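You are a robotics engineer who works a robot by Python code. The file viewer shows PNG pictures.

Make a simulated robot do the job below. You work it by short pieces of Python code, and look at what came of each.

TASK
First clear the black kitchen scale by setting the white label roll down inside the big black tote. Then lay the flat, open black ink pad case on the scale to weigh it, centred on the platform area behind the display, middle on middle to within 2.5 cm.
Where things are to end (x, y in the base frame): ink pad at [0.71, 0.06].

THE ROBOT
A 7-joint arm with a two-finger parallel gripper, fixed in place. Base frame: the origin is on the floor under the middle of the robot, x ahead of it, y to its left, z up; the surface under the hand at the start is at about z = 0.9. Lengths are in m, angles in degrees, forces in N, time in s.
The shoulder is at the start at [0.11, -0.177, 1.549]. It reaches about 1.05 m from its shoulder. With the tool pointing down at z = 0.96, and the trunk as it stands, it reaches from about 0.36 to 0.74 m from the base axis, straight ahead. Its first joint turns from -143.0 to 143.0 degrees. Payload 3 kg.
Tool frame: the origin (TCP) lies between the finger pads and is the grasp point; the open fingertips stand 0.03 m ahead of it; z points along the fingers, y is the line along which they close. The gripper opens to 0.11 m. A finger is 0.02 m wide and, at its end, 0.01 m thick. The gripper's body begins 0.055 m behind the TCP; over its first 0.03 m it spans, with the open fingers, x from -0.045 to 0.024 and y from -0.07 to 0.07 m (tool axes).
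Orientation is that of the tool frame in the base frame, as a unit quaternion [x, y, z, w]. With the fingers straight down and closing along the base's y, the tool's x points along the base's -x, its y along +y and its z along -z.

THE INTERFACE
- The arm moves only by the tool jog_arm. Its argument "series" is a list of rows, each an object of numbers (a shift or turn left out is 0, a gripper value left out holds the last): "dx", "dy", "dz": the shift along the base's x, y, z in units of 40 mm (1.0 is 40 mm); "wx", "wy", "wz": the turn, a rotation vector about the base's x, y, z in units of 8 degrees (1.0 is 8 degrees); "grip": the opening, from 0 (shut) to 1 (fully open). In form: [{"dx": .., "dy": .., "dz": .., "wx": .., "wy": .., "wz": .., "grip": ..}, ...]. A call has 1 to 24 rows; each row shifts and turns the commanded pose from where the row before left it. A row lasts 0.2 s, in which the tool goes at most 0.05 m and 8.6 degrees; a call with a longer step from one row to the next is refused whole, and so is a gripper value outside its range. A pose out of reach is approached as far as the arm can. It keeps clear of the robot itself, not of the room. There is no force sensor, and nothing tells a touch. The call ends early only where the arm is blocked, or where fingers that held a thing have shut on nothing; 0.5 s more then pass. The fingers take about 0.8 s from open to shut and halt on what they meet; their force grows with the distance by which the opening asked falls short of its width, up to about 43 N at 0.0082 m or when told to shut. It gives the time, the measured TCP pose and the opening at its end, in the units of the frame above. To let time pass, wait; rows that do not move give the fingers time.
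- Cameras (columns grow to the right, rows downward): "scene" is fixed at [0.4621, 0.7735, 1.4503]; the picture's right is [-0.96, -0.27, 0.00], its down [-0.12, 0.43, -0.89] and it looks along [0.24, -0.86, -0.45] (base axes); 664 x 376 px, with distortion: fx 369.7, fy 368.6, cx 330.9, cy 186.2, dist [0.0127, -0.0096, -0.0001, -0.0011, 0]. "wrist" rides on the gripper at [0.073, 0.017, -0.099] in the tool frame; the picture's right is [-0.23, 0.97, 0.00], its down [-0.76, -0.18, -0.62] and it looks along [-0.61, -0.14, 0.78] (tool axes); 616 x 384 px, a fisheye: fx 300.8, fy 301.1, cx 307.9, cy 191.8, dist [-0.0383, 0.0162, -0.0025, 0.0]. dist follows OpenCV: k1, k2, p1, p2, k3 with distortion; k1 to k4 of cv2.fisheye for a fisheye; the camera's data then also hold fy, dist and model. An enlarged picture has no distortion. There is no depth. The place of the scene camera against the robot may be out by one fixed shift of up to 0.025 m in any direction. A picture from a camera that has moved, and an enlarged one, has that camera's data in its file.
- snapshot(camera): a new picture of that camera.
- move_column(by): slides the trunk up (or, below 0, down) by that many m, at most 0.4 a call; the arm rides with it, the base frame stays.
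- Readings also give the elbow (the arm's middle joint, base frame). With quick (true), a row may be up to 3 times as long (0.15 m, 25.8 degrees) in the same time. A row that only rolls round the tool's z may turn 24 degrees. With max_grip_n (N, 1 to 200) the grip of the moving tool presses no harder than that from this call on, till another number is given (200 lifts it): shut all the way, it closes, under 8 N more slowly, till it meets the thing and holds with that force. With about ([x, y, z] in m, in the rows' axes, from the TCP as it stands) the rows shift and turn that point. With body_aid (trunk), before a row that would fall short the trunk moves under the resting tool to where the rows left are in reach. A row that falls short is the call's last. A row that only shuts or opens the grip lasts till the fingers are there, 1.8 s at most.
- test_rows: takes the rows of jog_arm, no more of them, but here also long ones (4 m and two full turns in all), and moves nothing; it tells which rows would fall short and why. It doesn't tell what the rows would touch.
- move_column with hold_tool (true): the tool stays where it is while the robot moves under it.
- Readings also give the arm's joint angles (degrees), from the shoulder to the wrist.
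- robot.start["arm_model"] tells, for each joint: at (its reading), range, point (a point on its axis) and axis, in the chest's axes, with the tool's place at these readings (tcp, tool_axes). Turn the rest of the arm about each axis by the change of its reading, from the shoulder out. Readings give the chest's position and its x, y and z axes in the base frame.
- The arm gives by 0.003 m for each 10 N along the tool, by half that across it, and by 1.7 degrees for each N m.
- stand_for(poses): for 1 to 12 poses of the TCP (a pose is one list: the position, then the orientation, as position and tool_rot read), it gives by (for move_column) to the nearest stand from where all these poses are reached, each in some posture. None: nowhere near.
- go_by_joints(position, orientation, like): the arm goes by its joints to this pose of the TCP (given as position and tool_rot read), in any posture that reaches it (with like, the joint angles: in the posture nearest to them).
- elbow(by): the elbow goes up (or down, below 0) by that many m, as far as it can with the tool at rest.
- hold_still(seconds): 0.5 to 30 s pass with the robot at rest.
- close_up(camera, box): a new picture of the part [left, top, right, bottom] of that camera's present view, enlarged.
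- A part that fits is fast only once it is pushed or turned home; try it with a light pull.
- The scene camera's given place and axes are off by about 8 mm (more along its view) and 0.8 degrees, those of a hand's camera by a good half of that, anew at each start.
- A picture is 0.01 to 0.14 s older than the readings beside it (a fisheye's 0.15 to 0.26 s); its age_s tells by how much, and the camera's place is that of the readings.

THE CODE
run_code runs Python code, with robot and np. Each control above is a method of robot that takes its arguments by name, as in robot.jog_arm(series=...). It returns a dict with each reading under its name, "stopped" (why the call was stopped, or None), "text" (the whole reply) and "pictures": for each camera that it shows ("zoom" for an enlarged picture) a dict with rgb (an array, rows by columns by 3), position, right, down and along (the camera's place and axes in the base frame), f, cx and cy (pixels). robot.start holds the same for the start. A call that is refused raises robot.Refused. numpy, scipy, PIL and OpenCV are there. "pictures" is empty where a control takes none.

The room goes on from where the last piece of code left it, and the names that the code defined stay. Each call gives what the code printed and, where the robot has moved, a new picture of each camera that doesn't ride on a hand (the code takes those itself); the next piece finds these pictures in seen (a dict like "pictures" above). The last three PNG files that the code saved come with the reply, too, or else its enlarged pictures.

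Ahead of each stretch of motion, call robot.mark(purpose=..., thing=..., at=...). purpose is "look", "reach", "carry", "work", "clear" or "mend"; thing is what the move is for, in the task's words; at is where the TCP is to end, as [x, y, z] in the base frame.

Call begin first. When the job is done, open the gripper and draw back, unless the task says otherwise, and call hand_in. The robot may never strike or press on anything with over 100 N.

Request:
begin()

```text
The code runs in /workdir/runs/start0.
clock: 0.0
position: [0.7572, 0.0916, 1.2194]
tool_rot: [0.0, 1.0, 0.0, -0.001]
finger_gap: 0.1099
joint angles: [-21.7, 33.6, -0.6, 0.8, 0.2, -34.7, 23.0]
elbow: [0.5509, 0.0086, 1.4601]
trunk travel left (down, up): [-0.856, 0.034]
chest position: [0.0027, -0.0002, 1.4652]
chest axes: [[1.0, 0.0, -0.0024], [0.0, 1.0, 0.0004], [0.0024, -0.0004, 1.0]]
at 0 s; pictures: scene
```

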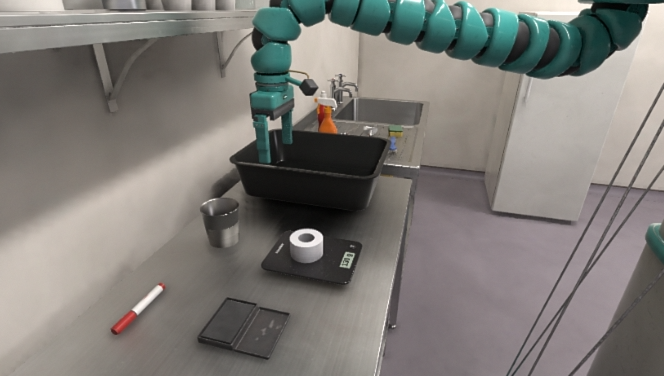

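```python
from PIL import Image
import cv2
print({k:v for k,v in robot.start.items() if k not in ('pictures',)})
s=robot.snapshot(camera='scene'); w=robot.snapshot(camera='wrist')
S0=s['pictures']['scene']; W0=w['pictures']['wrist']
for p in (S0,W0): print({k:v for k,v in p.items() if k!='rgb'})
Image.fromarray(W0['rgb']).resize((1232,768),Image.LANCZOS).save('w0.png')
z=robot.close_up(camera='scene',box=[180,270,320,376]); Z1=z['pictures']['zoom']; Image.fromarray(Z1['rgb']).save('z1.png')
print({k:v for k,v in Z1.items() if k!='rgb'},Z1['rgb'].shape)
z=robot.close_up(camera='scene',box=[250,205,380,300]); Z2=z['pictures']['zoom']; Image.fromarray(Z2['rgb']).save('z2.png')
print({k:v for k,v in Z2.items() if k!='rgb'},Z2['rgb'].shape)
```

```text
{'stopped': None, 'text': 'clock: 0.0\nposition: [0.7572, 0.0916, 1.2194]\ntool_rot: [0.0, 1.0, 0.0, -0.001]\nfinger_gap: 0.1099\njoint angles: [-21.7, 33.6, -0.6, 0.8, 0.2, -34.7, 23.0]\nelbow: [0.5509, 0.0086, 1.4601]\ntrunk travel left (down, up): [-0.856, 0.034]\nchest position: [0.0027, -0.0002, 1.4652]\nchest axes: [[1.0, 0.0, -0.0024], [0.0, 1.0, 0.0004], [0.0024, -0.0004, 1.0]]', 'clock': 0.0, 'position': [0.7572, 0.0916, 1.2194], 'tool_rot': [0.0, 1.0, 0.0, -0.001], 'finger_gap': 0.1099, 'joint angles': [-21.7, 33.6, -0.6, 0.8, 0.2, -34.7, 23.0], 'elbow': [0.5509, 0.0086, 1.4601], 'trunk travel left (down, up)': [-0.856, 0.034], 'chest position': [0.0027, -0.0002, 1.4652], 'chest axes': [[1.0, 0.0, -0.0024], [0.0, 1.0, 0.0004], [0.0024, -0.0004, 1.0]], 'arm_model': {'at': [-21.74, 33.59, -0.6, 0.81, 0.24, -34.67, 22.98], 'range': [[-141.0, 141.0], [-24.0, 37.0], [-36.0, 36.0], [-17.0, 37.0], [-164.0, 164.0], [-39.0, 39.0], [-172.0, 172.0]], 'point': [[0.1063, -0.1765, 0.0855], [0.1959, -0.141, -0.0789], [0.3145, -0.093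, -0.0543], [0.5491, 0.0065, 0.0004], [0.6072, 0.0312, 0.0163], [0.7504, 0.0918, -0.0456], [0.7506, 0.0918, -0.1056]], 'axis': [[0.0024, -0.0004, -1.0], [1.111, -2.7867, 0.0039], [0.3519, 0.1375, -1.964], [1.5576, -3.6842, 0.021], [0.8927, 0.3788, 0.2443], [1.1711, -2.762, 0.0035], [0.0027, -0.0001, -1.0]], 'slides': [False, False, False, False, False, False, False], 'tcp': [0.7509, 0.0918, -0.2406], 'tool_axes': [[-1.0, 0.0, -0.0027], [0.0, 1.0, -0.0001], [0.0027, -0.0001, -1.0]]}}
{'position': array([0.4621, 0.7735, 1.4503]), 'right': array([-0.962, -0.273,  0.   ]), 'down': array([-0.1228,  0.4328, -0.8931]), 'along': array([ 0.2438, -0.8592, -0.4499]), 'f': 369.7, 'cx': 330.9, 'cy': 186.2, 'fy': 368.6, 'dist': array([ 0.0127, -0.0096, -0.0001, -0.0011,  0.    ]), 'model': 'radial', 'age_s': 0.056}
{'position': array([0.6828, 0.1074, 1.3185]), 'right': array([0.2277, 0.9737, 0.0017]), 'down': array([ 0.7629, -0.1795,  0.621 ]), 'along': array([ 0.6051, -0.1401, -0.7838]), 'f': 300.8, 'cx': 307.9, 'cy': 191.8, 'fy': 301.1, 'dist': array([-0.0383,  0.0162, -0.0025,  0.    ]), 'model': 'fisheye', 'age_s': 0.194}
{'position': array([0.4621, 0.7735, 1.4503]), 'right': array([-0.962, -0.273,  0.   ]), 'down': array([-0.1228,  0.4328, -0.8931]), 'along': array([ 0.2438, -0.8592, -0.4499]), 'f': 1312.8, 'cx': 617.9, 'cy': -297.8, 'age_s': 0.056} (377, 664, 3)
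{'position': array([0.4621, 0.7735, 1.4503]), 'right': array([-0.962, -0.273,  0.   ]), 'down': array([-0.1228,  0.4328, -0.8931]), 'along': array([ 0.2438, -0.8592, -0.4499]), 'f': 1462.2, 'cx': 394.6, 'cy': -74.6, 'age_s': 0.056} (377, 664, 3)
at 0 s; pictures: w0.png, z1.png, z2.png
```

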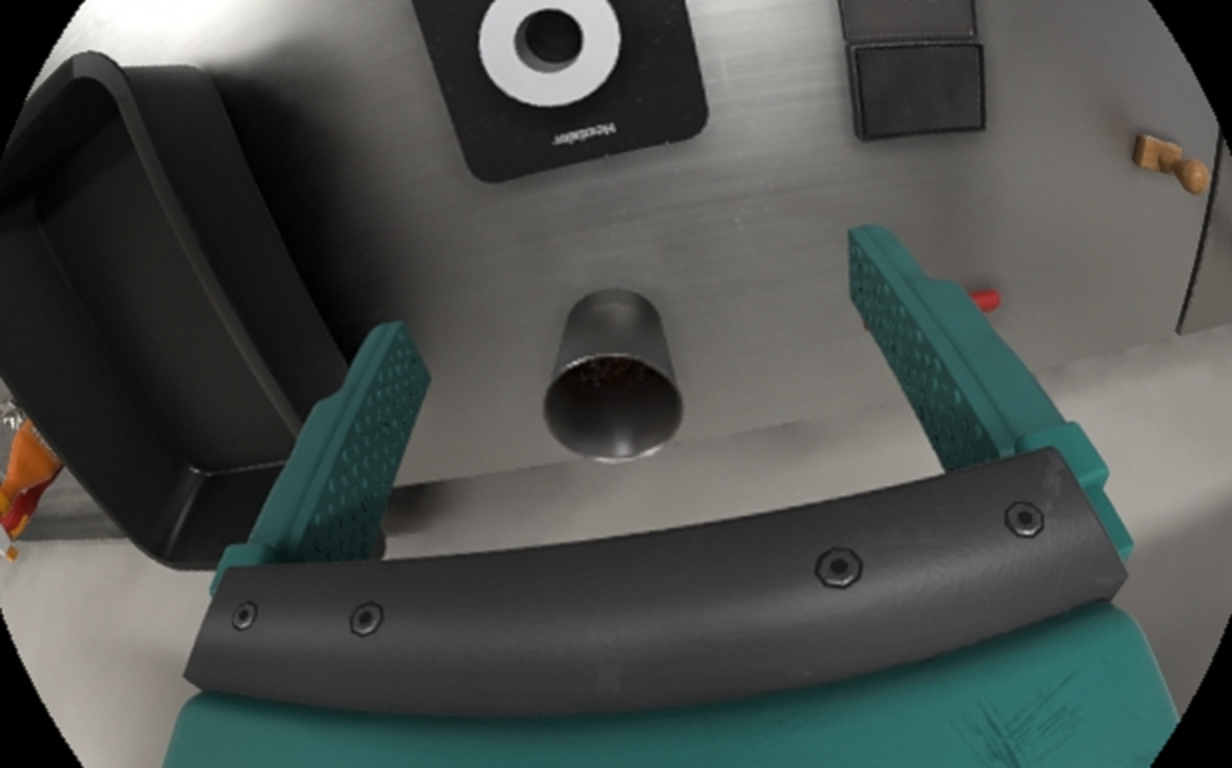

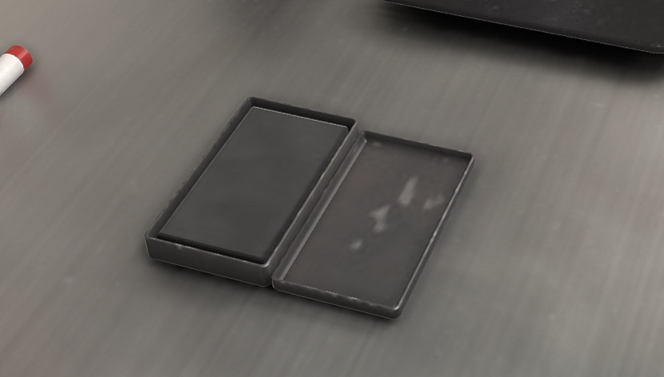

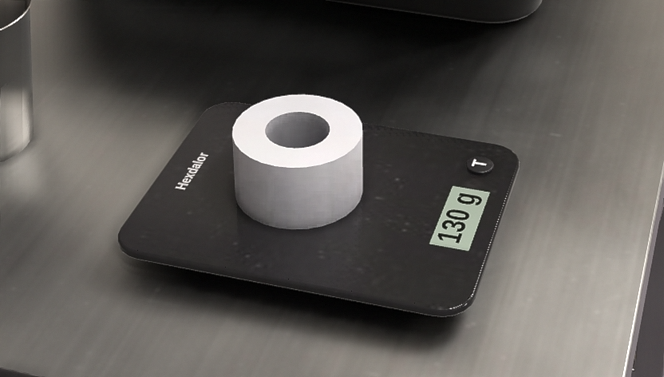

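```python
def ray(p,u,v):
    K=np.array([[p['f'],0,p['cx']],[0,p.get('fy',p['f']),p['cy']],[0,0,1.]])
    pt=np.array([[[u,v]]],float)
    if p.get('model')=='fisheye': x,y=cv2.fisheye.undistortPoints(pt,K,np.array(p['dist'],float))[0,0]
    elif p.get('model')=='radial': x,y=cv2.undistortPoints(pt,K,np.array(p['dist'],float))[0,0]
    else: x,y=(u-p['cx'])/p['f'],(v-p['cy'])/p['f']
    d=x*p['right']+y*p['down']+p['along']; return p['position'],d/np.linalg.norm(d)
def onz(p,u,v,z):
    o,d=ray(p,u,v); return o+d*(z-o[2])/d[2]
def tri(*obs):
    A=np.zeros((3,3));b=np.zeros(3);R=[]
    for p,u,v in obs:
        o,d=ray(p,u,v);M=np.eye(3)-np.outer(d,d);A+=M;b+=M@o;R.append((o,M))
    x=np.linalg.solve(A,b);return x.round(4),[round(float(np.linalg.norm(M@(x-o))),4) for o,M in R]
def proj(p,X):
    d=np.array(X)-p['position'];c=np.array([d@p['right'],d@p['down'],d@p['along']])
    K=np.array([[p['f'],0,p['cx']],[0,p.get('fy',p['f']),p['cy']],[0,0,1.]])
    if p.get('model')=='fisheye': return cv2.fisheye.projectPoints(c.reshape(1,1,3),np.zeros(3),np.zeros(3),K,np.array(p['dist'],float))[0].ravel()
    if p.get('model')=='radial': return cv2.projectPoints(c.reshape(1,1,3),np.zeros(3),np.zeros(3),K,np.array(p['dist'],float))[0].ravel()
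    return np.array([p['cx']+p['f']*c[0]/c[2],p['cy']+p['f']*c[1]/c[2]])
np.set_printoptions(precision=4,suppress=True)
for n,(u,v) in dict(A=(250,97),B=(358,120),C=(268,267),D=(145,235),E=(364,131),F=(475,154),G=(398,311),H=(273,279)).items():
    print(n,onz(Z1,u,v,0.915 if n in 'ABCD' else 0.908))
print(tri((Z1,250,97),(W0,861/2,139/2)),tri((Z1,145,235),(W0,986/2,129/2)),tri((Z1,268,267),(W0,983/2,42/2)),tri((Z1,358,120),(W0,850/2,43/2)))
print('roll',tri((Z2,297,129),(W0,549/2,40/2)))
def zoom(cam,box,name):
    z=robot.close_up(camera=cam,box=box)['pictures']['zoom']; Image.fromarray(z['rgb']).resize((z['rgb'].shape[1]*2,z['rgb'].shape[0]*2),Image.LANCZOS).save(name); return z
WZ1=zoom('wrist',[400,0,520,80],'wz1.png')
Z3=zoom('scene',[220,110,400,225],'z3.png')
Z4=zoom('scene',[188,294,300,362],'z4.png')
```

```text
A [0.8171 0.2873 0.915 ]
B [0.7502 0.2868 0.915 ]
C [0.7492 0.3883 0.915 ]
D [0.8183 0.3879 0.915 ]
E [0.7471 0.2872 0.908 ]
F [0.6814 0.2861 0.908 ]
G [0.6805 0.3889 0.908 ]
H [0.7471 0.3889 0.908 ]
(array([0.8284, 0.2668, 0.8919]), [0.0035, 0.0035]) (array([0.825 , 0.3777, 0.9005]), [0.0025, 0.0025]) (array([0.7534, 0.3776, 0.9002]), [0.0034, 0.0034]) (array([0.7549, 0.2665, 0.8931]), [0.0067, 0.0067])
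roll (array([0.7169, 0.0627, 0.9296]), [0.0095, 0.0095])
at 0 s; pictures: wz1.png, z3.png, z4.png
```

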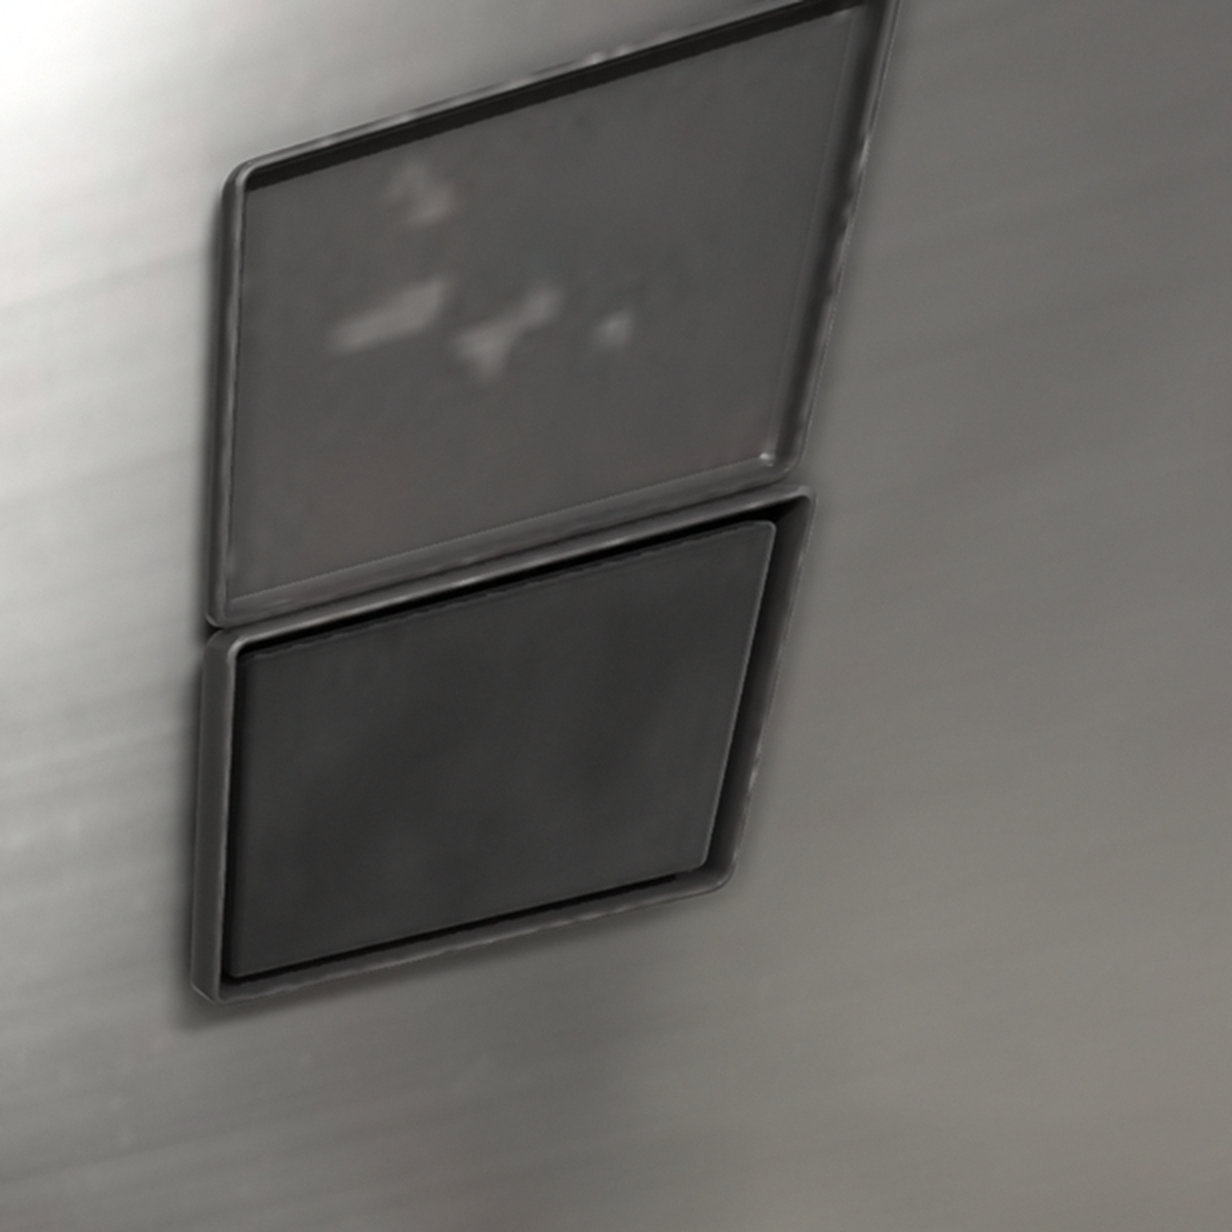

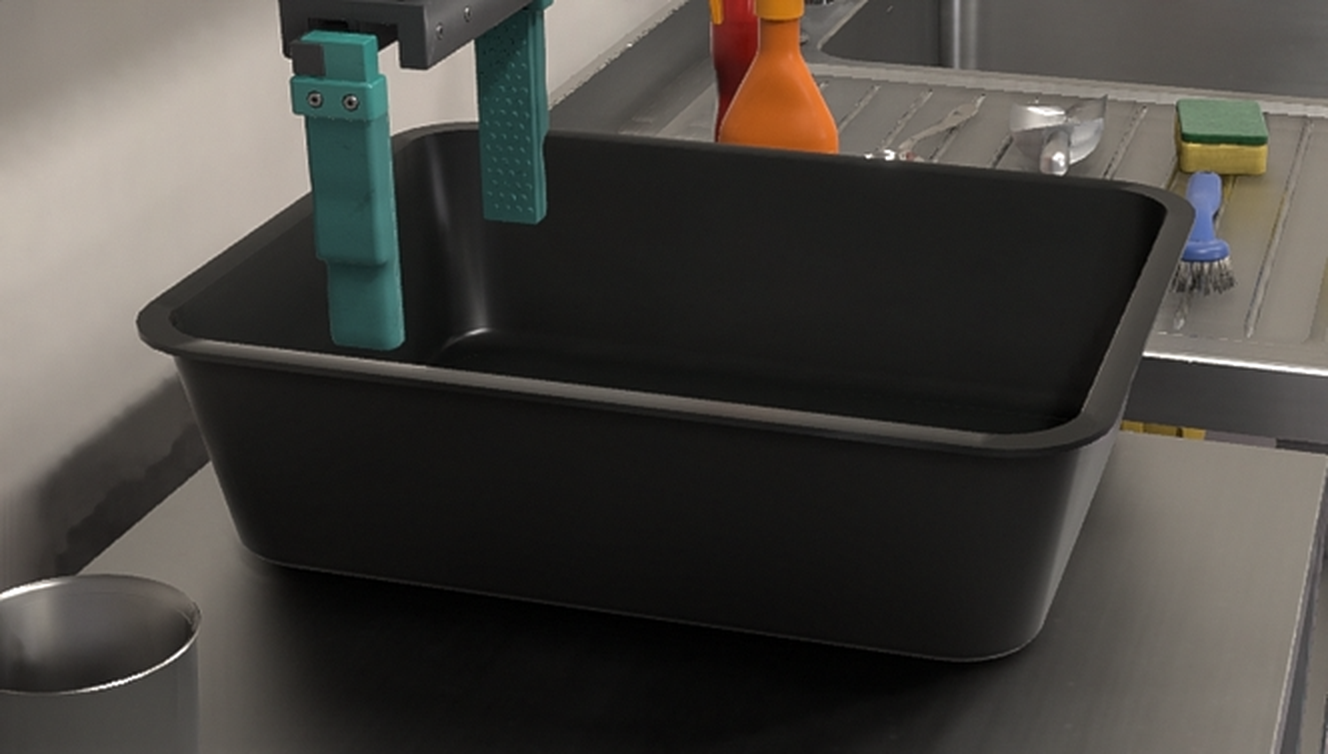

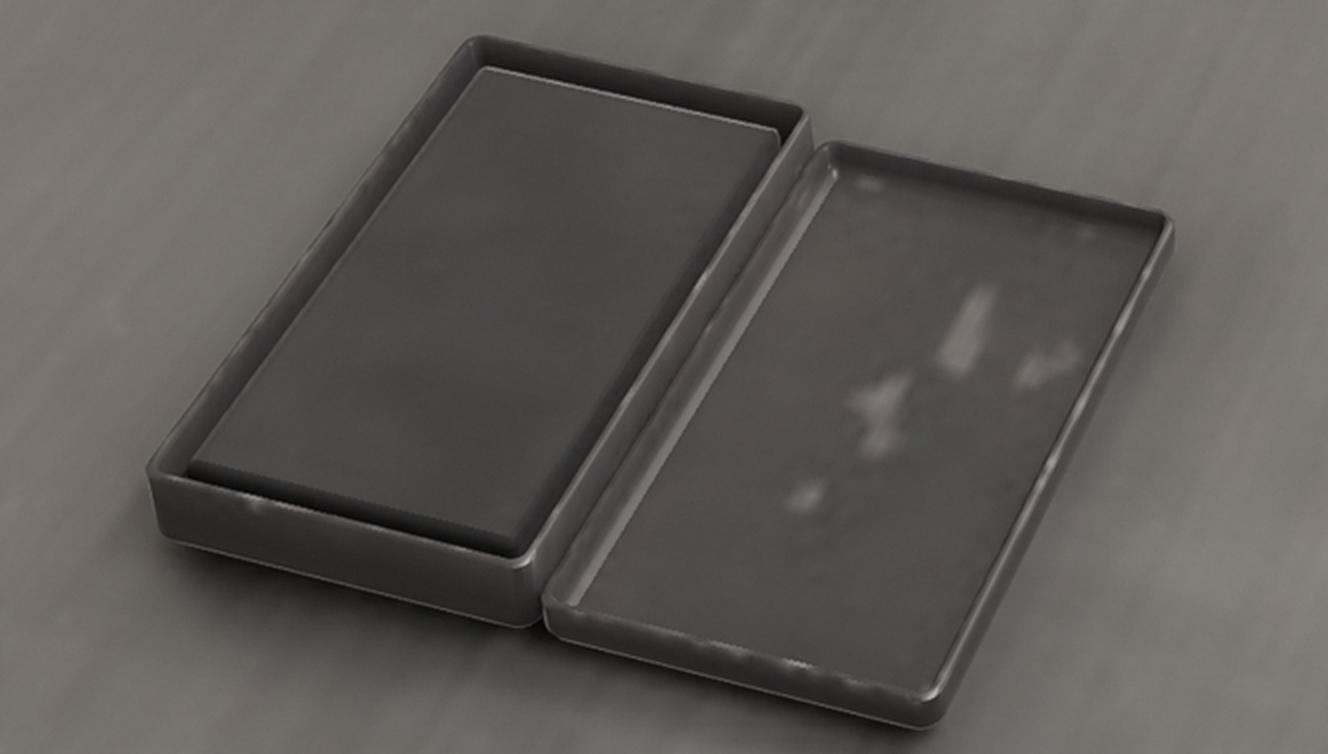

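```python
for X in ([0.7672,0.1566,1.1894],[0.7472,0.1566,1.1894],[0.7472,0.1466,1.1894],[0.7672,0.0366,1.1894],[0.7472,0.0366,1.1894]): print(X,proj(Z3,X)*2, proj(W0,X)*2)
print('tote bottom',onz(Z3,265/2,562/2,0.9),onz(Z3,990/2,660/2,0.9))
for z in (1.02,1.04,1.06):
    print(z,[onz(Z3,u/2,v/2,z) for u,v in [(110,338),(1100,455),(1205,187),(425,117)]])
    print('  w',onz(W0,90/2,52/2,z),onz(W0,165/2,566/2,z))
print('w tote bottom',onz(W0,205/2,70/2,0.9),onz(W0,345/2,360/2,0.9))
for z in (0.95,0.96,0.97):
    print(z,'roll scene',onz(Z2,297,129,z),np.linalg.norm(onz(Z2,232,130,z)-onz(Z2,363,130,z)),'wrist',onz(W0,549/2,40/2,z),np.linalg.norm(onz(W0,479/2,42/2,z)-onz(W0,620/2,40/2,z)))
for z in (0.905,0.915):
    print([onz(WZ1,u/2,v/2,z) for u,v in [(215,1005),(230,635),(815,484),(730,888)]])
q=[0,1,0,0]
for P in ([[0.71,0.06,0.96]],[[0.72,-0.3,0.94]],[[0.77,0.335,0.93]],[[0.71,0.06,0.96],[0.72,-0.3,0.94],[0.77,0.335,0.93],[0.72,-0.3,1.13],[0.71,-0.05,1.13]]):
    print(robot.stand_for(poses=[p+q for p in P])['text'])
WZ2=zoom('wrist',[200,0,360,100],'wz2.png')
WZ3=zoom('wrist',[0,20,200,300],'wz3.png')
```

```text
[0.7672, 0.1566, 1.1894] [380.7282 259.8615] [871.352  289.4902]
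[0.7472, 0.1566, 1.1894] [442.713  266.5109] [870.4707 220.5812]
[0.7472, 0.1466, 1.1894] [456.0273 254.853 ] [833.2522 226.0713]
[0.7672, 0.0366, 1.1894] [528.9975 137.6527] [436.7054 372.5659]
[0.7472, 0.0366, 1.1894] [584.0704 142.7394] [408.1998 313.6932]
tote bottom [ 0.9894 -0.1424  0.9   ] [ 0.6346 -0.1468  0.9   ]
1.02 [array([ 1.0425, -0.1195,  1.02  ]), array([ 0.5875, -0.1206,  1.02  ]), array([ 0.5883, -0.4624,  1.02  ]), array([ 1.0369, -0.4607,  1.02  ])]
  w [ 0.5818 -0.2049  1.02  ] [ 1.0662 -0.5569  1.02  ]
1.04 [array([ 1.0155, -0.078 ,  1.04  ]), array([ 0.5816, -0.0791,  1.04  ]), array([ 0.5825, -0.405 ,  1.04  ]), array([ 1.0101, -0.4033,  1.04  ])]
  w [ 0.5886 -0.1839  1.04  ] [ 1.0405 -0.5124  1.04  ]
1.06 [array([ 0.9885, -0.0365,  1.06  ]), array([ 0.5758, -0.0375,  1.06  ]), array([ 0.5766, -0.3475,  1.06  ]), array([ 0.9834, -0.3459,  1.06  ])]
  w [ 0.5954 -0.163   1.06  ] [ 1.0148 -0.4679  1.06  ]
w tote bottom [ 0.6256 -0.2104  0.9   ] [ 0.9211 -0.2059  0.9   ]
0.95 roll scene [0.7155 0.0933 0.95  ] 0.07796882610261174 wrist [0.7066 0.062  0.95  ] 0.08423813187216876
0.96 roll scene [0.7105 0.1069 0.96  ] 0.07641038464543376 wrist [0.706  0.0632 0.96  ] 0.0819521581442944
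0.97 roll scene [0.7054 0.1205 0.97  ] 0.07485194318825585 wrist [0.7053 0.0645 0.97  ] 0.07966618441642012
[array([0.8233, 0.2613, 0.905 ]), array([0.7484, 0.2604, 0.905 ]), array([0.7491, 0.3731, 0.905 ]), array([0.8241, 0.3744, 0.905 ])]
[array([0.8199, 0.2576, 0.915 ]), array([0.7468, 0.2567, 0.915 ]), array([0.7475, 0.3667, 0.915 ]), array([0.8207, 0.3679, 0.915 ])]
by: -0.2
by: -0.2
by: None
by: None
at 0 s; pictures: scene, wz2.png, wz3.png
```

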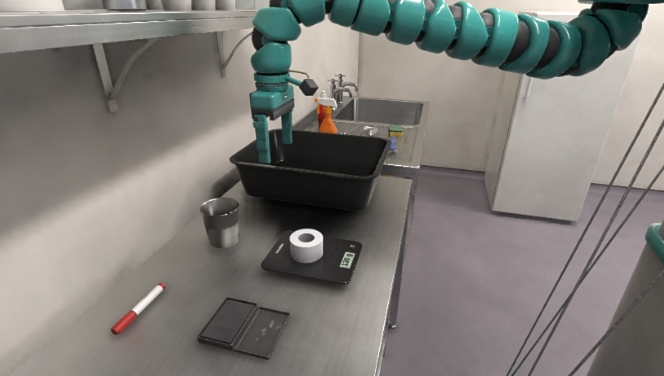

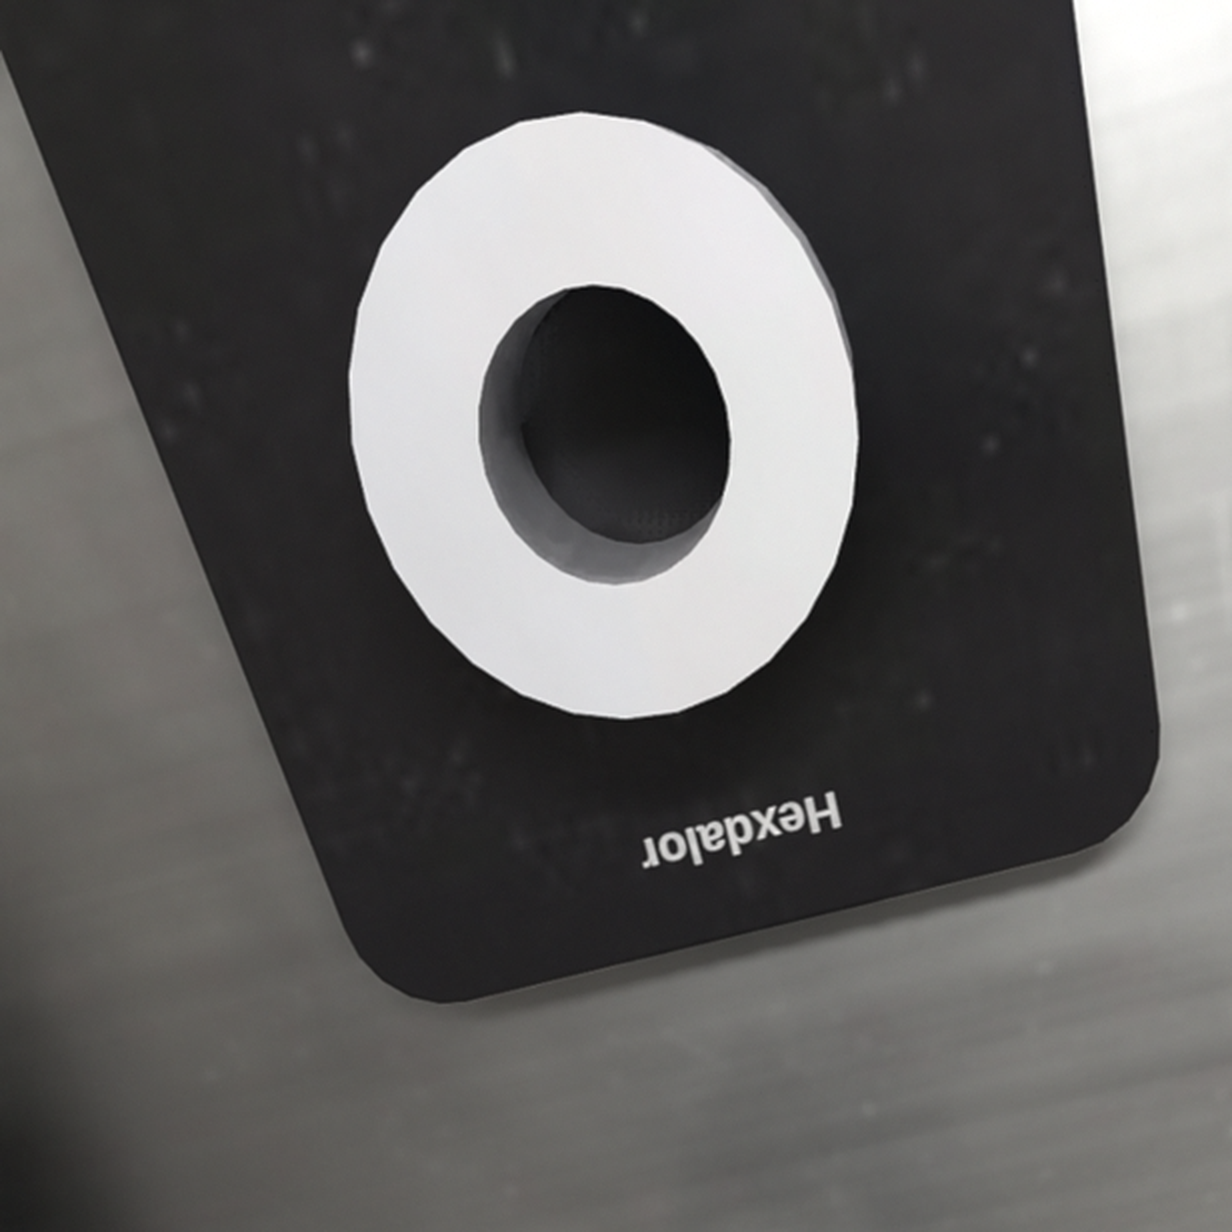

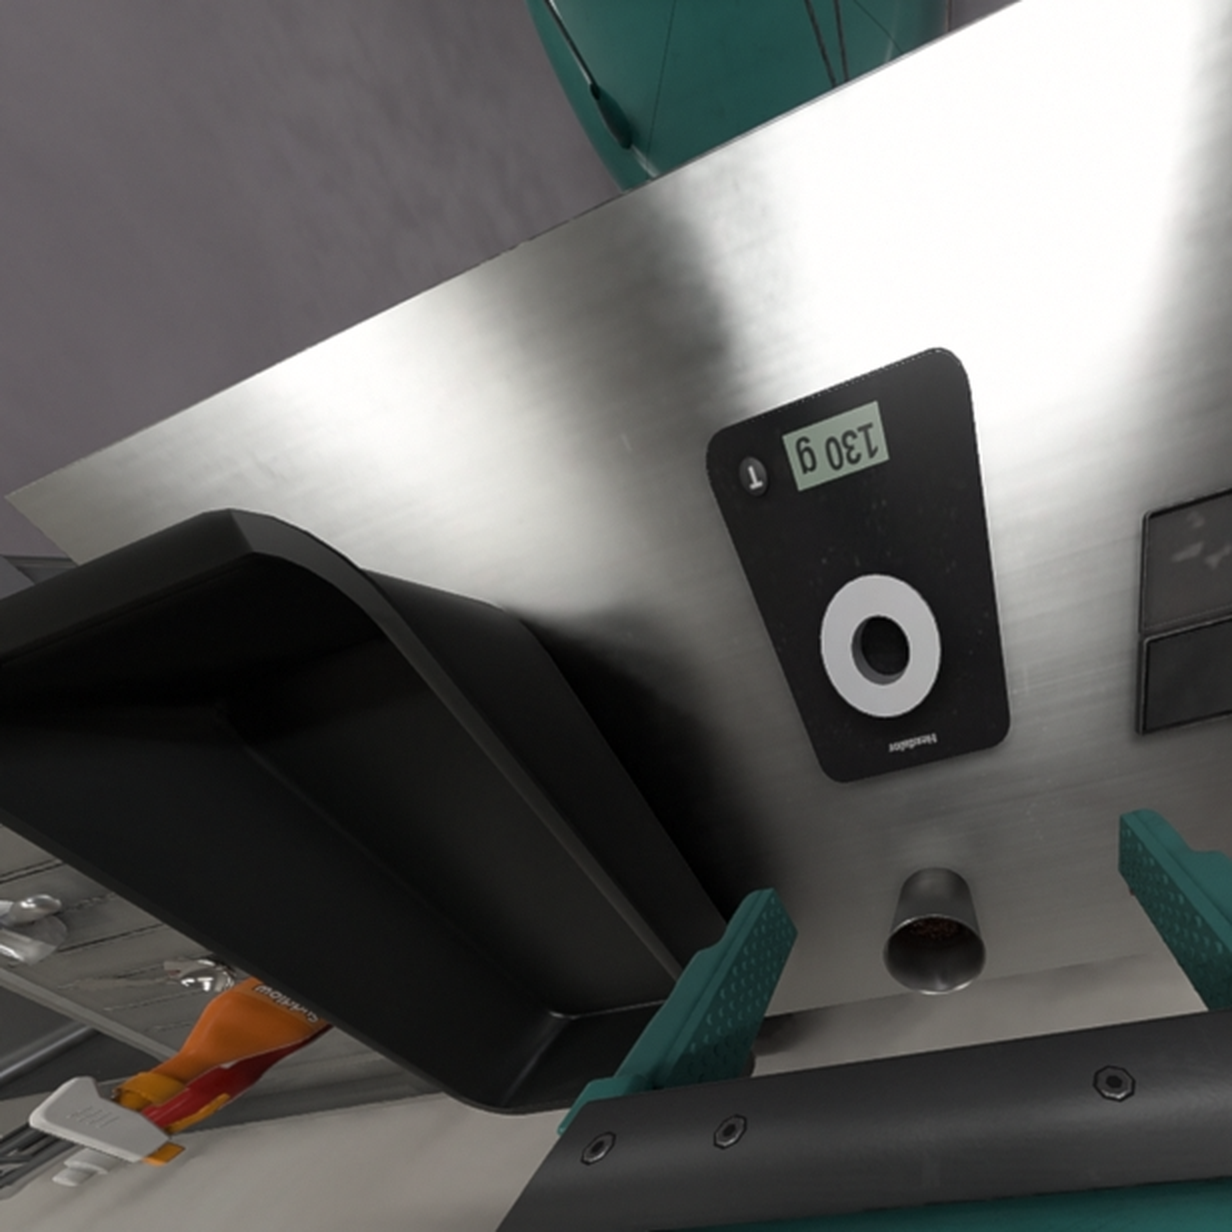

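```python
from scipy.spatial.transform import Rotation as Rot
from scipy.optimize import least_squares
AM=robot.start['arm_model']
at=np.array(AM['at']);rng=np.array(AM['range']);pts=np.array(AM['point']);axs=np.array(AM['axis'])
print(np.linalg.norm(axs,axis=1))
def fk(qd,chest=np.array([0.0027,-0.0002,1.4652])):
    R=np.eye(3);t=np.zeros(3)
    for i in range(7):
        Ri=Rot.from_rotvec(axs[i]*np.radians(qd[i]-at[i])).as_matrix(); ti=pts[i]-Ri@pts[i]
        t=R@ti+t;R=R@Ri
    C=np.array(robot.start['chest axes']).T
    return chest+C@(R@np.array(AM['tcp'])+t), C@R@np.array(AM['tool_axes']).T
print(fk(at))
Rdown=Rot.from_quat([0,1,0,0])
def ori(yaw=0,lx=0,ly=0):
    # lx: fingers lean toward +x ; ly: fingers lean toward +y
    return Rot.from_rotvec(np.radians([ly,-lx,0]))*Rot.from_euler('z',yaw,degrees=True)*Rdown
for p in ([0.785,0.315,0.933],[0.785,0.30,0.933],[0.785,0.28,0.933],[0.76,0.315,0.933]):
  for yaw in (90,-90):
    print(p,yaw,[(lx,ly,robot.stand_for(poses=[p+list(ori(yaw,lx,ly).as_quat())])['by']) for lx,ly in [(0,0),(0,5),(0,10),(0,15),(0,20),(0,30),(3,5),(5,10)]])
```

```text
[1. 3. 2. 4. 1. 3. 1.]
(array([0.753 , 0.0917, 1.2228]), array([[-1.    , -0.    ,  0.0003],
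       [ 0.    ,  1.    ,  0.0003],
       [-0.0003,  0.0003, -1.    ]]))
[0.785, 0.315, 0.933] 90 [(0, 0, None), (0, 5, None), (0, 10, None), (0, 15, None), (0, 20, None), (0, 30, None), (3, 5, None), (5, 10, None)]
[0.785, 0.315, 0.933] -90 [(0, 0, None), (0, 5, None), (0, 10, None), (0, 15, None), (0, 20, None), (0, 30, None), (3, 5, None), (5, 10, None)]
[0.785, 0.3, 0.933] 90 [(0, 0, None), (0, 5, None), (0, 10, None), (0, 15, None), (0, 20, None), (0, 30, None), (3, 5, None), (5, 10, None)]
[0.785, 0.3, 0.933] -90 [(0, 0, None), (0, 5, None), (0, 10, None), (0, 15, None), (0, 20, None), (0, 30, None), (3, 5, None), (5, 10, None)]
[0.785, 0.28, 0.933] 90 [(0, 0, None), (0, 5, None), (0, 10, None), (0, 15, None), (0, 20, None), (0, 30, None), (3, 5, None), (5, 10, None)]
[0.785, 0.28, 0.933] -90 [(0, 0, None), (0, 5, None), (0, 10, None), (0, 15, None), (0, 20, None), (0, 30, None), (3, 5, None), (5, 10, None)]
[0.76, 0.315, 0.933] 90 [(0, 0, None), (0, 5, None), (0, 10, None), (0, 15, None), (0, 20, None), (0, 30, None), (3, 5, None), (5, 10, None)]
[0.76, 0.315, 0.933] -90 [(0, 0, None), (0, 5, None), (0, 10, None), (0, 15, None), (0, 20, None), (0, 30, None), (3, 5, None), (5, 10, None)]
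at 0 s; pictures: scene
```

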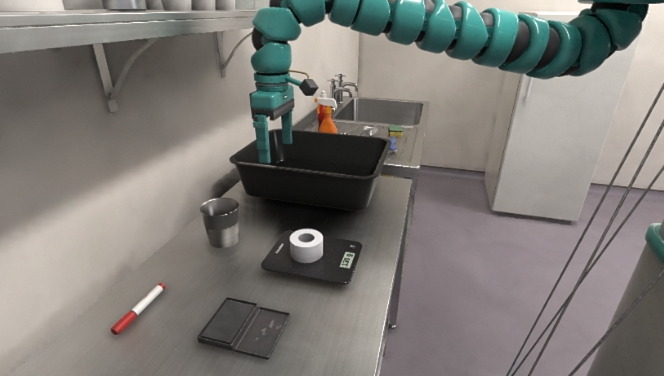

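```python
import time
cur=np.array(robot.start['position']); curR=Rot.from_quat(robot.start['tool_rot'])
def row(p0,R0,p1,R1,**k):
    d=(np.array(p1)-p0)/0.04; w=np.degrees((R1*R0.inv()).as_rotvec())/8
    return dict(dx=float(d[0]),dy=float(d[1]),dz=float(d[2]),wx=float(w[0]),wy=float(w[1]),wz=float(w[2]),**k)
for p,o in [([0.71,0.06,0.96],(0,0,0)),([0.785,0.315,0.933],(0,0,0)),([0.785,0.315,0.933],(90,0,0)),([0.785,0.315,0.933],(90,0,20)),([0.785,0.315,1.2],(90,0,0)),([0.785,0.315,1.1],(90,0,0)),([0.785,0.315,1.0],(90,0,0))]:
    t=time.time();r=robot.test_rows(series=[row(cur,curR,p,ori(*o))]);print(p,o,r['text'],round(time.time()-t,1));print()
```

```text
[0.71, 0.06, 0.96] (0, 0, 0) every row is in reach 0.1

[0.785, 0.315, 0.933] (0, 0, 0) would fall short: row 1 (row 1: the arm can't take that pose from this posture; short by 0.361 m and 0.0 degrees; no clear posture reaches the last pose from here; with body_aid the robot looks for a place from which the rows are in reach) 0.5

[0.785, 0.315, 0.933] (90, 0, 0) would fall short: row 1 (row 1: the arm can't take that pose from this posture; short by 0.362 m and 89.0 degrees; no clear posture reaches the last pose from here; with body_aid the robot looks for a place from which the rows are in reach) 0.5

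[0.785, 0.315, 0.933] (90, 0, 20) would fall short: row 1 (row 1: the arm can't take that pose from this posture; short by 0.332 m and 83.0 degrees; no clear posture reaches the last pose from here; with body_aid the robot looks for a place from which the rows are in reach) 0.6

[0.785, 0.315, 1.2] (90, 0, 0) would fall short: row 1 (row 1: the arm can't take that pose from this posture; short by 0.225 m and 90.0 degrees; no clear posture reaches the last pose from here; with body_aid the robot looks for a place from which the rows are in reach) 0.5

[0.785, 0.315, 1.1] (90, 0, 0) would fall short: row 1 (row 1: the arm can't take that pose from this posture; short by 0.254 m and 90.0 degrees; no clear posture reaches the last pose from here; with body_aid the robot looks for a place from which the rows are in reach) 0.5

[0.785, 0.315, 1.0] (90, 0, 0) would fall short: row 1 (row 1: the arm can't take that pose from this posture; short by 0.312 m and 89.0 degrees; no clear posture reaches the last pose from here; with body_aid the robot looks for a place from which the rows are in reach) 0.5
at 0 s; pictures: scene
```

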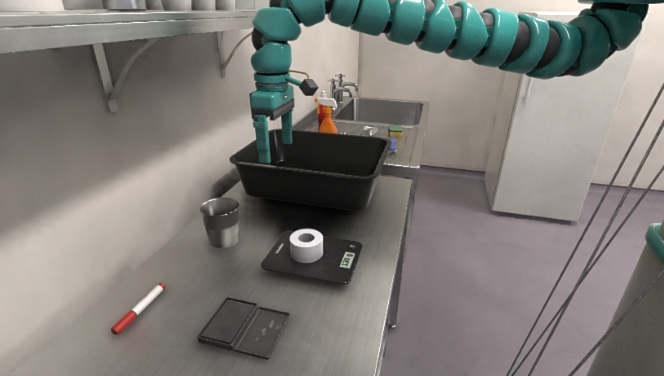

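```python
sh=np.array([0.109,-0.177])
def leanR(yaw,lean,az):
    a=np.radians(az); ax=np.array([np.sin(a),-np.cos(a),0])
    return Rot.from_rotvec(ax*np.radians(lean))*Rot.from_euler('z',yaw,degrees=True)*Rdown
print(leanR(0,20,36).apply([0,0,1]))
az=36;u=np.array([np.cos(np.radians(az)),np.sin(np.radians(az))])
for lean in (0,10,20,30,40,50,60):
    out=[]
    for r in np.arange(0.70,0.92,0.02):
        p=list(sh+r*u)+[0.933]
        out.append((round(r,2),robot.stand_for(poses=[[float(x) for x in p+list(leanR(0,lean,az).as_quat())]])['by']))
    print(lean,[(float(a),b) for a,b in out])
```

```text
[ 0.2767  0.201  -0.9397]
0 [(0.7, None), (0.72, None), (0.74, None), (0.76, None), (0.78, None), (0.8, None), (0.82, None), (0.84, None), (0.86, None), (0.88, None), (0.9, None), (0.92, None)]
10 [(0.7, -0.3), (0.72, -0.4), (0.74, -0.3), (0.76, None), (0.78, None), (0.8, None), (0.82, None), (0.84, None), (0.86, None), (0.88, None), (0.9, None), (0.92, None)]
20 [(0.7, -0.2), (0.72, -0.2), (0.74, -0.3), (0.76, -0.4), (0.78, -0.3), (0.8, None), (0.82, None), (0.84, None), (0.86, None), (0.88, None), (0.9, None), (0.92, None)]
30 [(0.7, -0.2), (0.72, -0.2), (0.74, -0.2), (0.76, -0.3), (0.78, -0.4), (0.8, -0.4), (0.82, None), (0.84, None), (0.86, None), (0.88, None), (0.9, None), (0.92, None)]
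40 [(0.7, -0.1), (0.72, -0.2), (0.74, -0.2), (0.76, -0.2), (0.78, -0.3), (0.8, -0.4), (0.82, -0.4), (0.84, -0.4), (0.86, None), (0.88, None), (0.9, None), (0.92, None)]
50 [(0.7, -0.1), (0.72, -0.1), (0.74, -0.2), (0.76, -0.2), (0.78, -0.3), (0.8, -0.3), (0.82, -0.4), (0.84, -0.4), (0.86, -0.4), (0.88, None), (0.9, None), (0.92, None)]
60 [(0.7, -0.1), (0.72, -0.1), (0.74, -0.2), (0.76, -0.2), (0.78, -0.2), (0.8, -0.3), (0.82, -0.3), (0.84, -0.4), (0.86, -0.5), (0.88, -0.5), (0.9, -0.4), (0.92, None)]
at 0 s; pictures: scene
```

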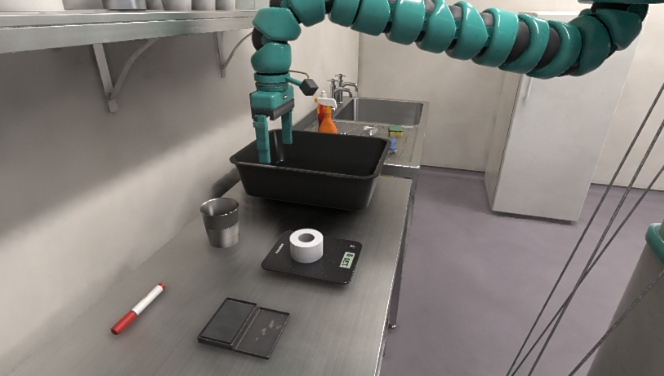

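```python
def path_rows(p0,R0,p1,R1,n):
    r=row(p0,R0,p1,R1); return [{k:v/n for k,v in r.items()} for _ in range(n)]
def ok(p,R,n=4):
    t=robot.test_rows(series=path_rows(cur,curR,p,R,n))['text']; return t.startswith('every row'),t
for lean in (0,10,20,30,40):
    out=[]
    for z in (1.15,1.22,1.28,1.34,1.40):
        lo,hi=0.62,0.95
        for _ in range(7):
            m=(lo+hi)/2
            if ok(list(sh+m*u)+[z],leanR(0,lean,az))[0]: lo=m
            else: hi=m
        out.append((z,round(lo,3)))
    print(lean,out)
```

```text
0 [(1.15, 0.702), (1.22, 0.702), (1.28, 0.697), (1.34, 0.682), (1.4, 0.62)]
10 [(1.15, 0.744), (1.22, 0.744), (1.28, 0.739), (1.34, 0.726), (1.4, 0.705)]
20 [(1.15, 0.782), (1.22, 0.785), (1.28, 0.78), (1.34, 0.77), (1.4, 0.751)]
30 [(1.15, 0.819), (1.22, 0.821), (1.28, 0.819), (1.34, 0.811), (1.4, 0.798)]
40 [(1.15, 0.849), (1.22, 0.855), (1.28, 0.855), (1.34, 0.847), (1.4, 0.837)]
at 0 s; pictures: scene
```

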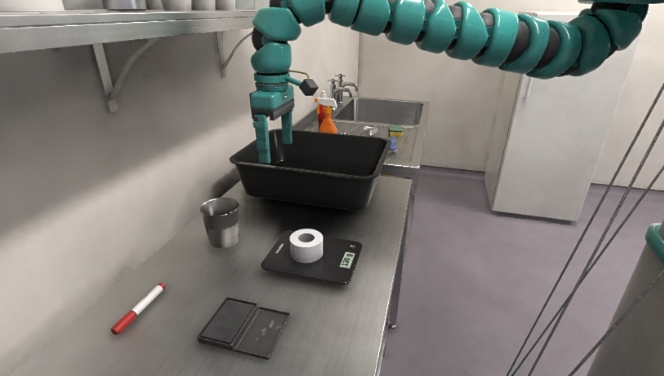

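```python
WA_pad=zoom('wrist',[385,0,525,50],'a1.png')
WA_scale=zoom('wrist',[160,0,380,20],'a2.png')
WA_fing=zoom('wrist',[170,90,470,210],'a3.png')
for p in (WA_pad,WA_scale,WA_fing,WZ1): print({k:v for k,v in p.items() if k!='rgb'})
```

```text
{'position': array([0.6828, 0.1074, 1.3185]), 'right': array([0.2277, 0.9737, 0.0017]), 'down': array([ 0.7629, -0.1795,  0.621 ]), 'along': array([ 0.6051, -0.1401, -0.7838]), 'f': 728.0, 'cx': -209.6, 'cy': 864.3, 'age_s': 0.194}
{'position': array([0.6828, 0.1074, 1.3185]), 'right': array([0.2277, 0.9737, 0.0017]), 'down': array([ 0.7629, -0.1795,  0.621 ]), 'along': array([ 0.6051, -0.1401, -0.7838]), 'f': 650.7, 'cx': 426.3, 'cy': 797.2, 'age_s': 0.194}
{'position': array([0.6828, 0.1074, 1.3185]), 'right': array([0.2277, 0.9737, 0.0017]), 'down': array([ 0.7629, -0.1795,  0.621 ]), 'along': array([ 0.6051, -0.1401, -0.7838]), 'f': 531.1, 'cx': 277.5, 'cy': 395.9, 'age_s': 0.194}
{'position': array([0.6828, 0.1074, 1.3185]), 'right': array([0.2277, 0.9737, 0.0017]), 'down': array([ 0.7629, -0.1795,  0.621 ]), 'along': array([ 0.6051, -0.1401, -0.7838]), 'f': 815.8, 'cx': -273.9, 'cy': 875.7, 'age_s': 0.194}
at 0 s; pictures: a1.png, a2.png, a3.png
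```

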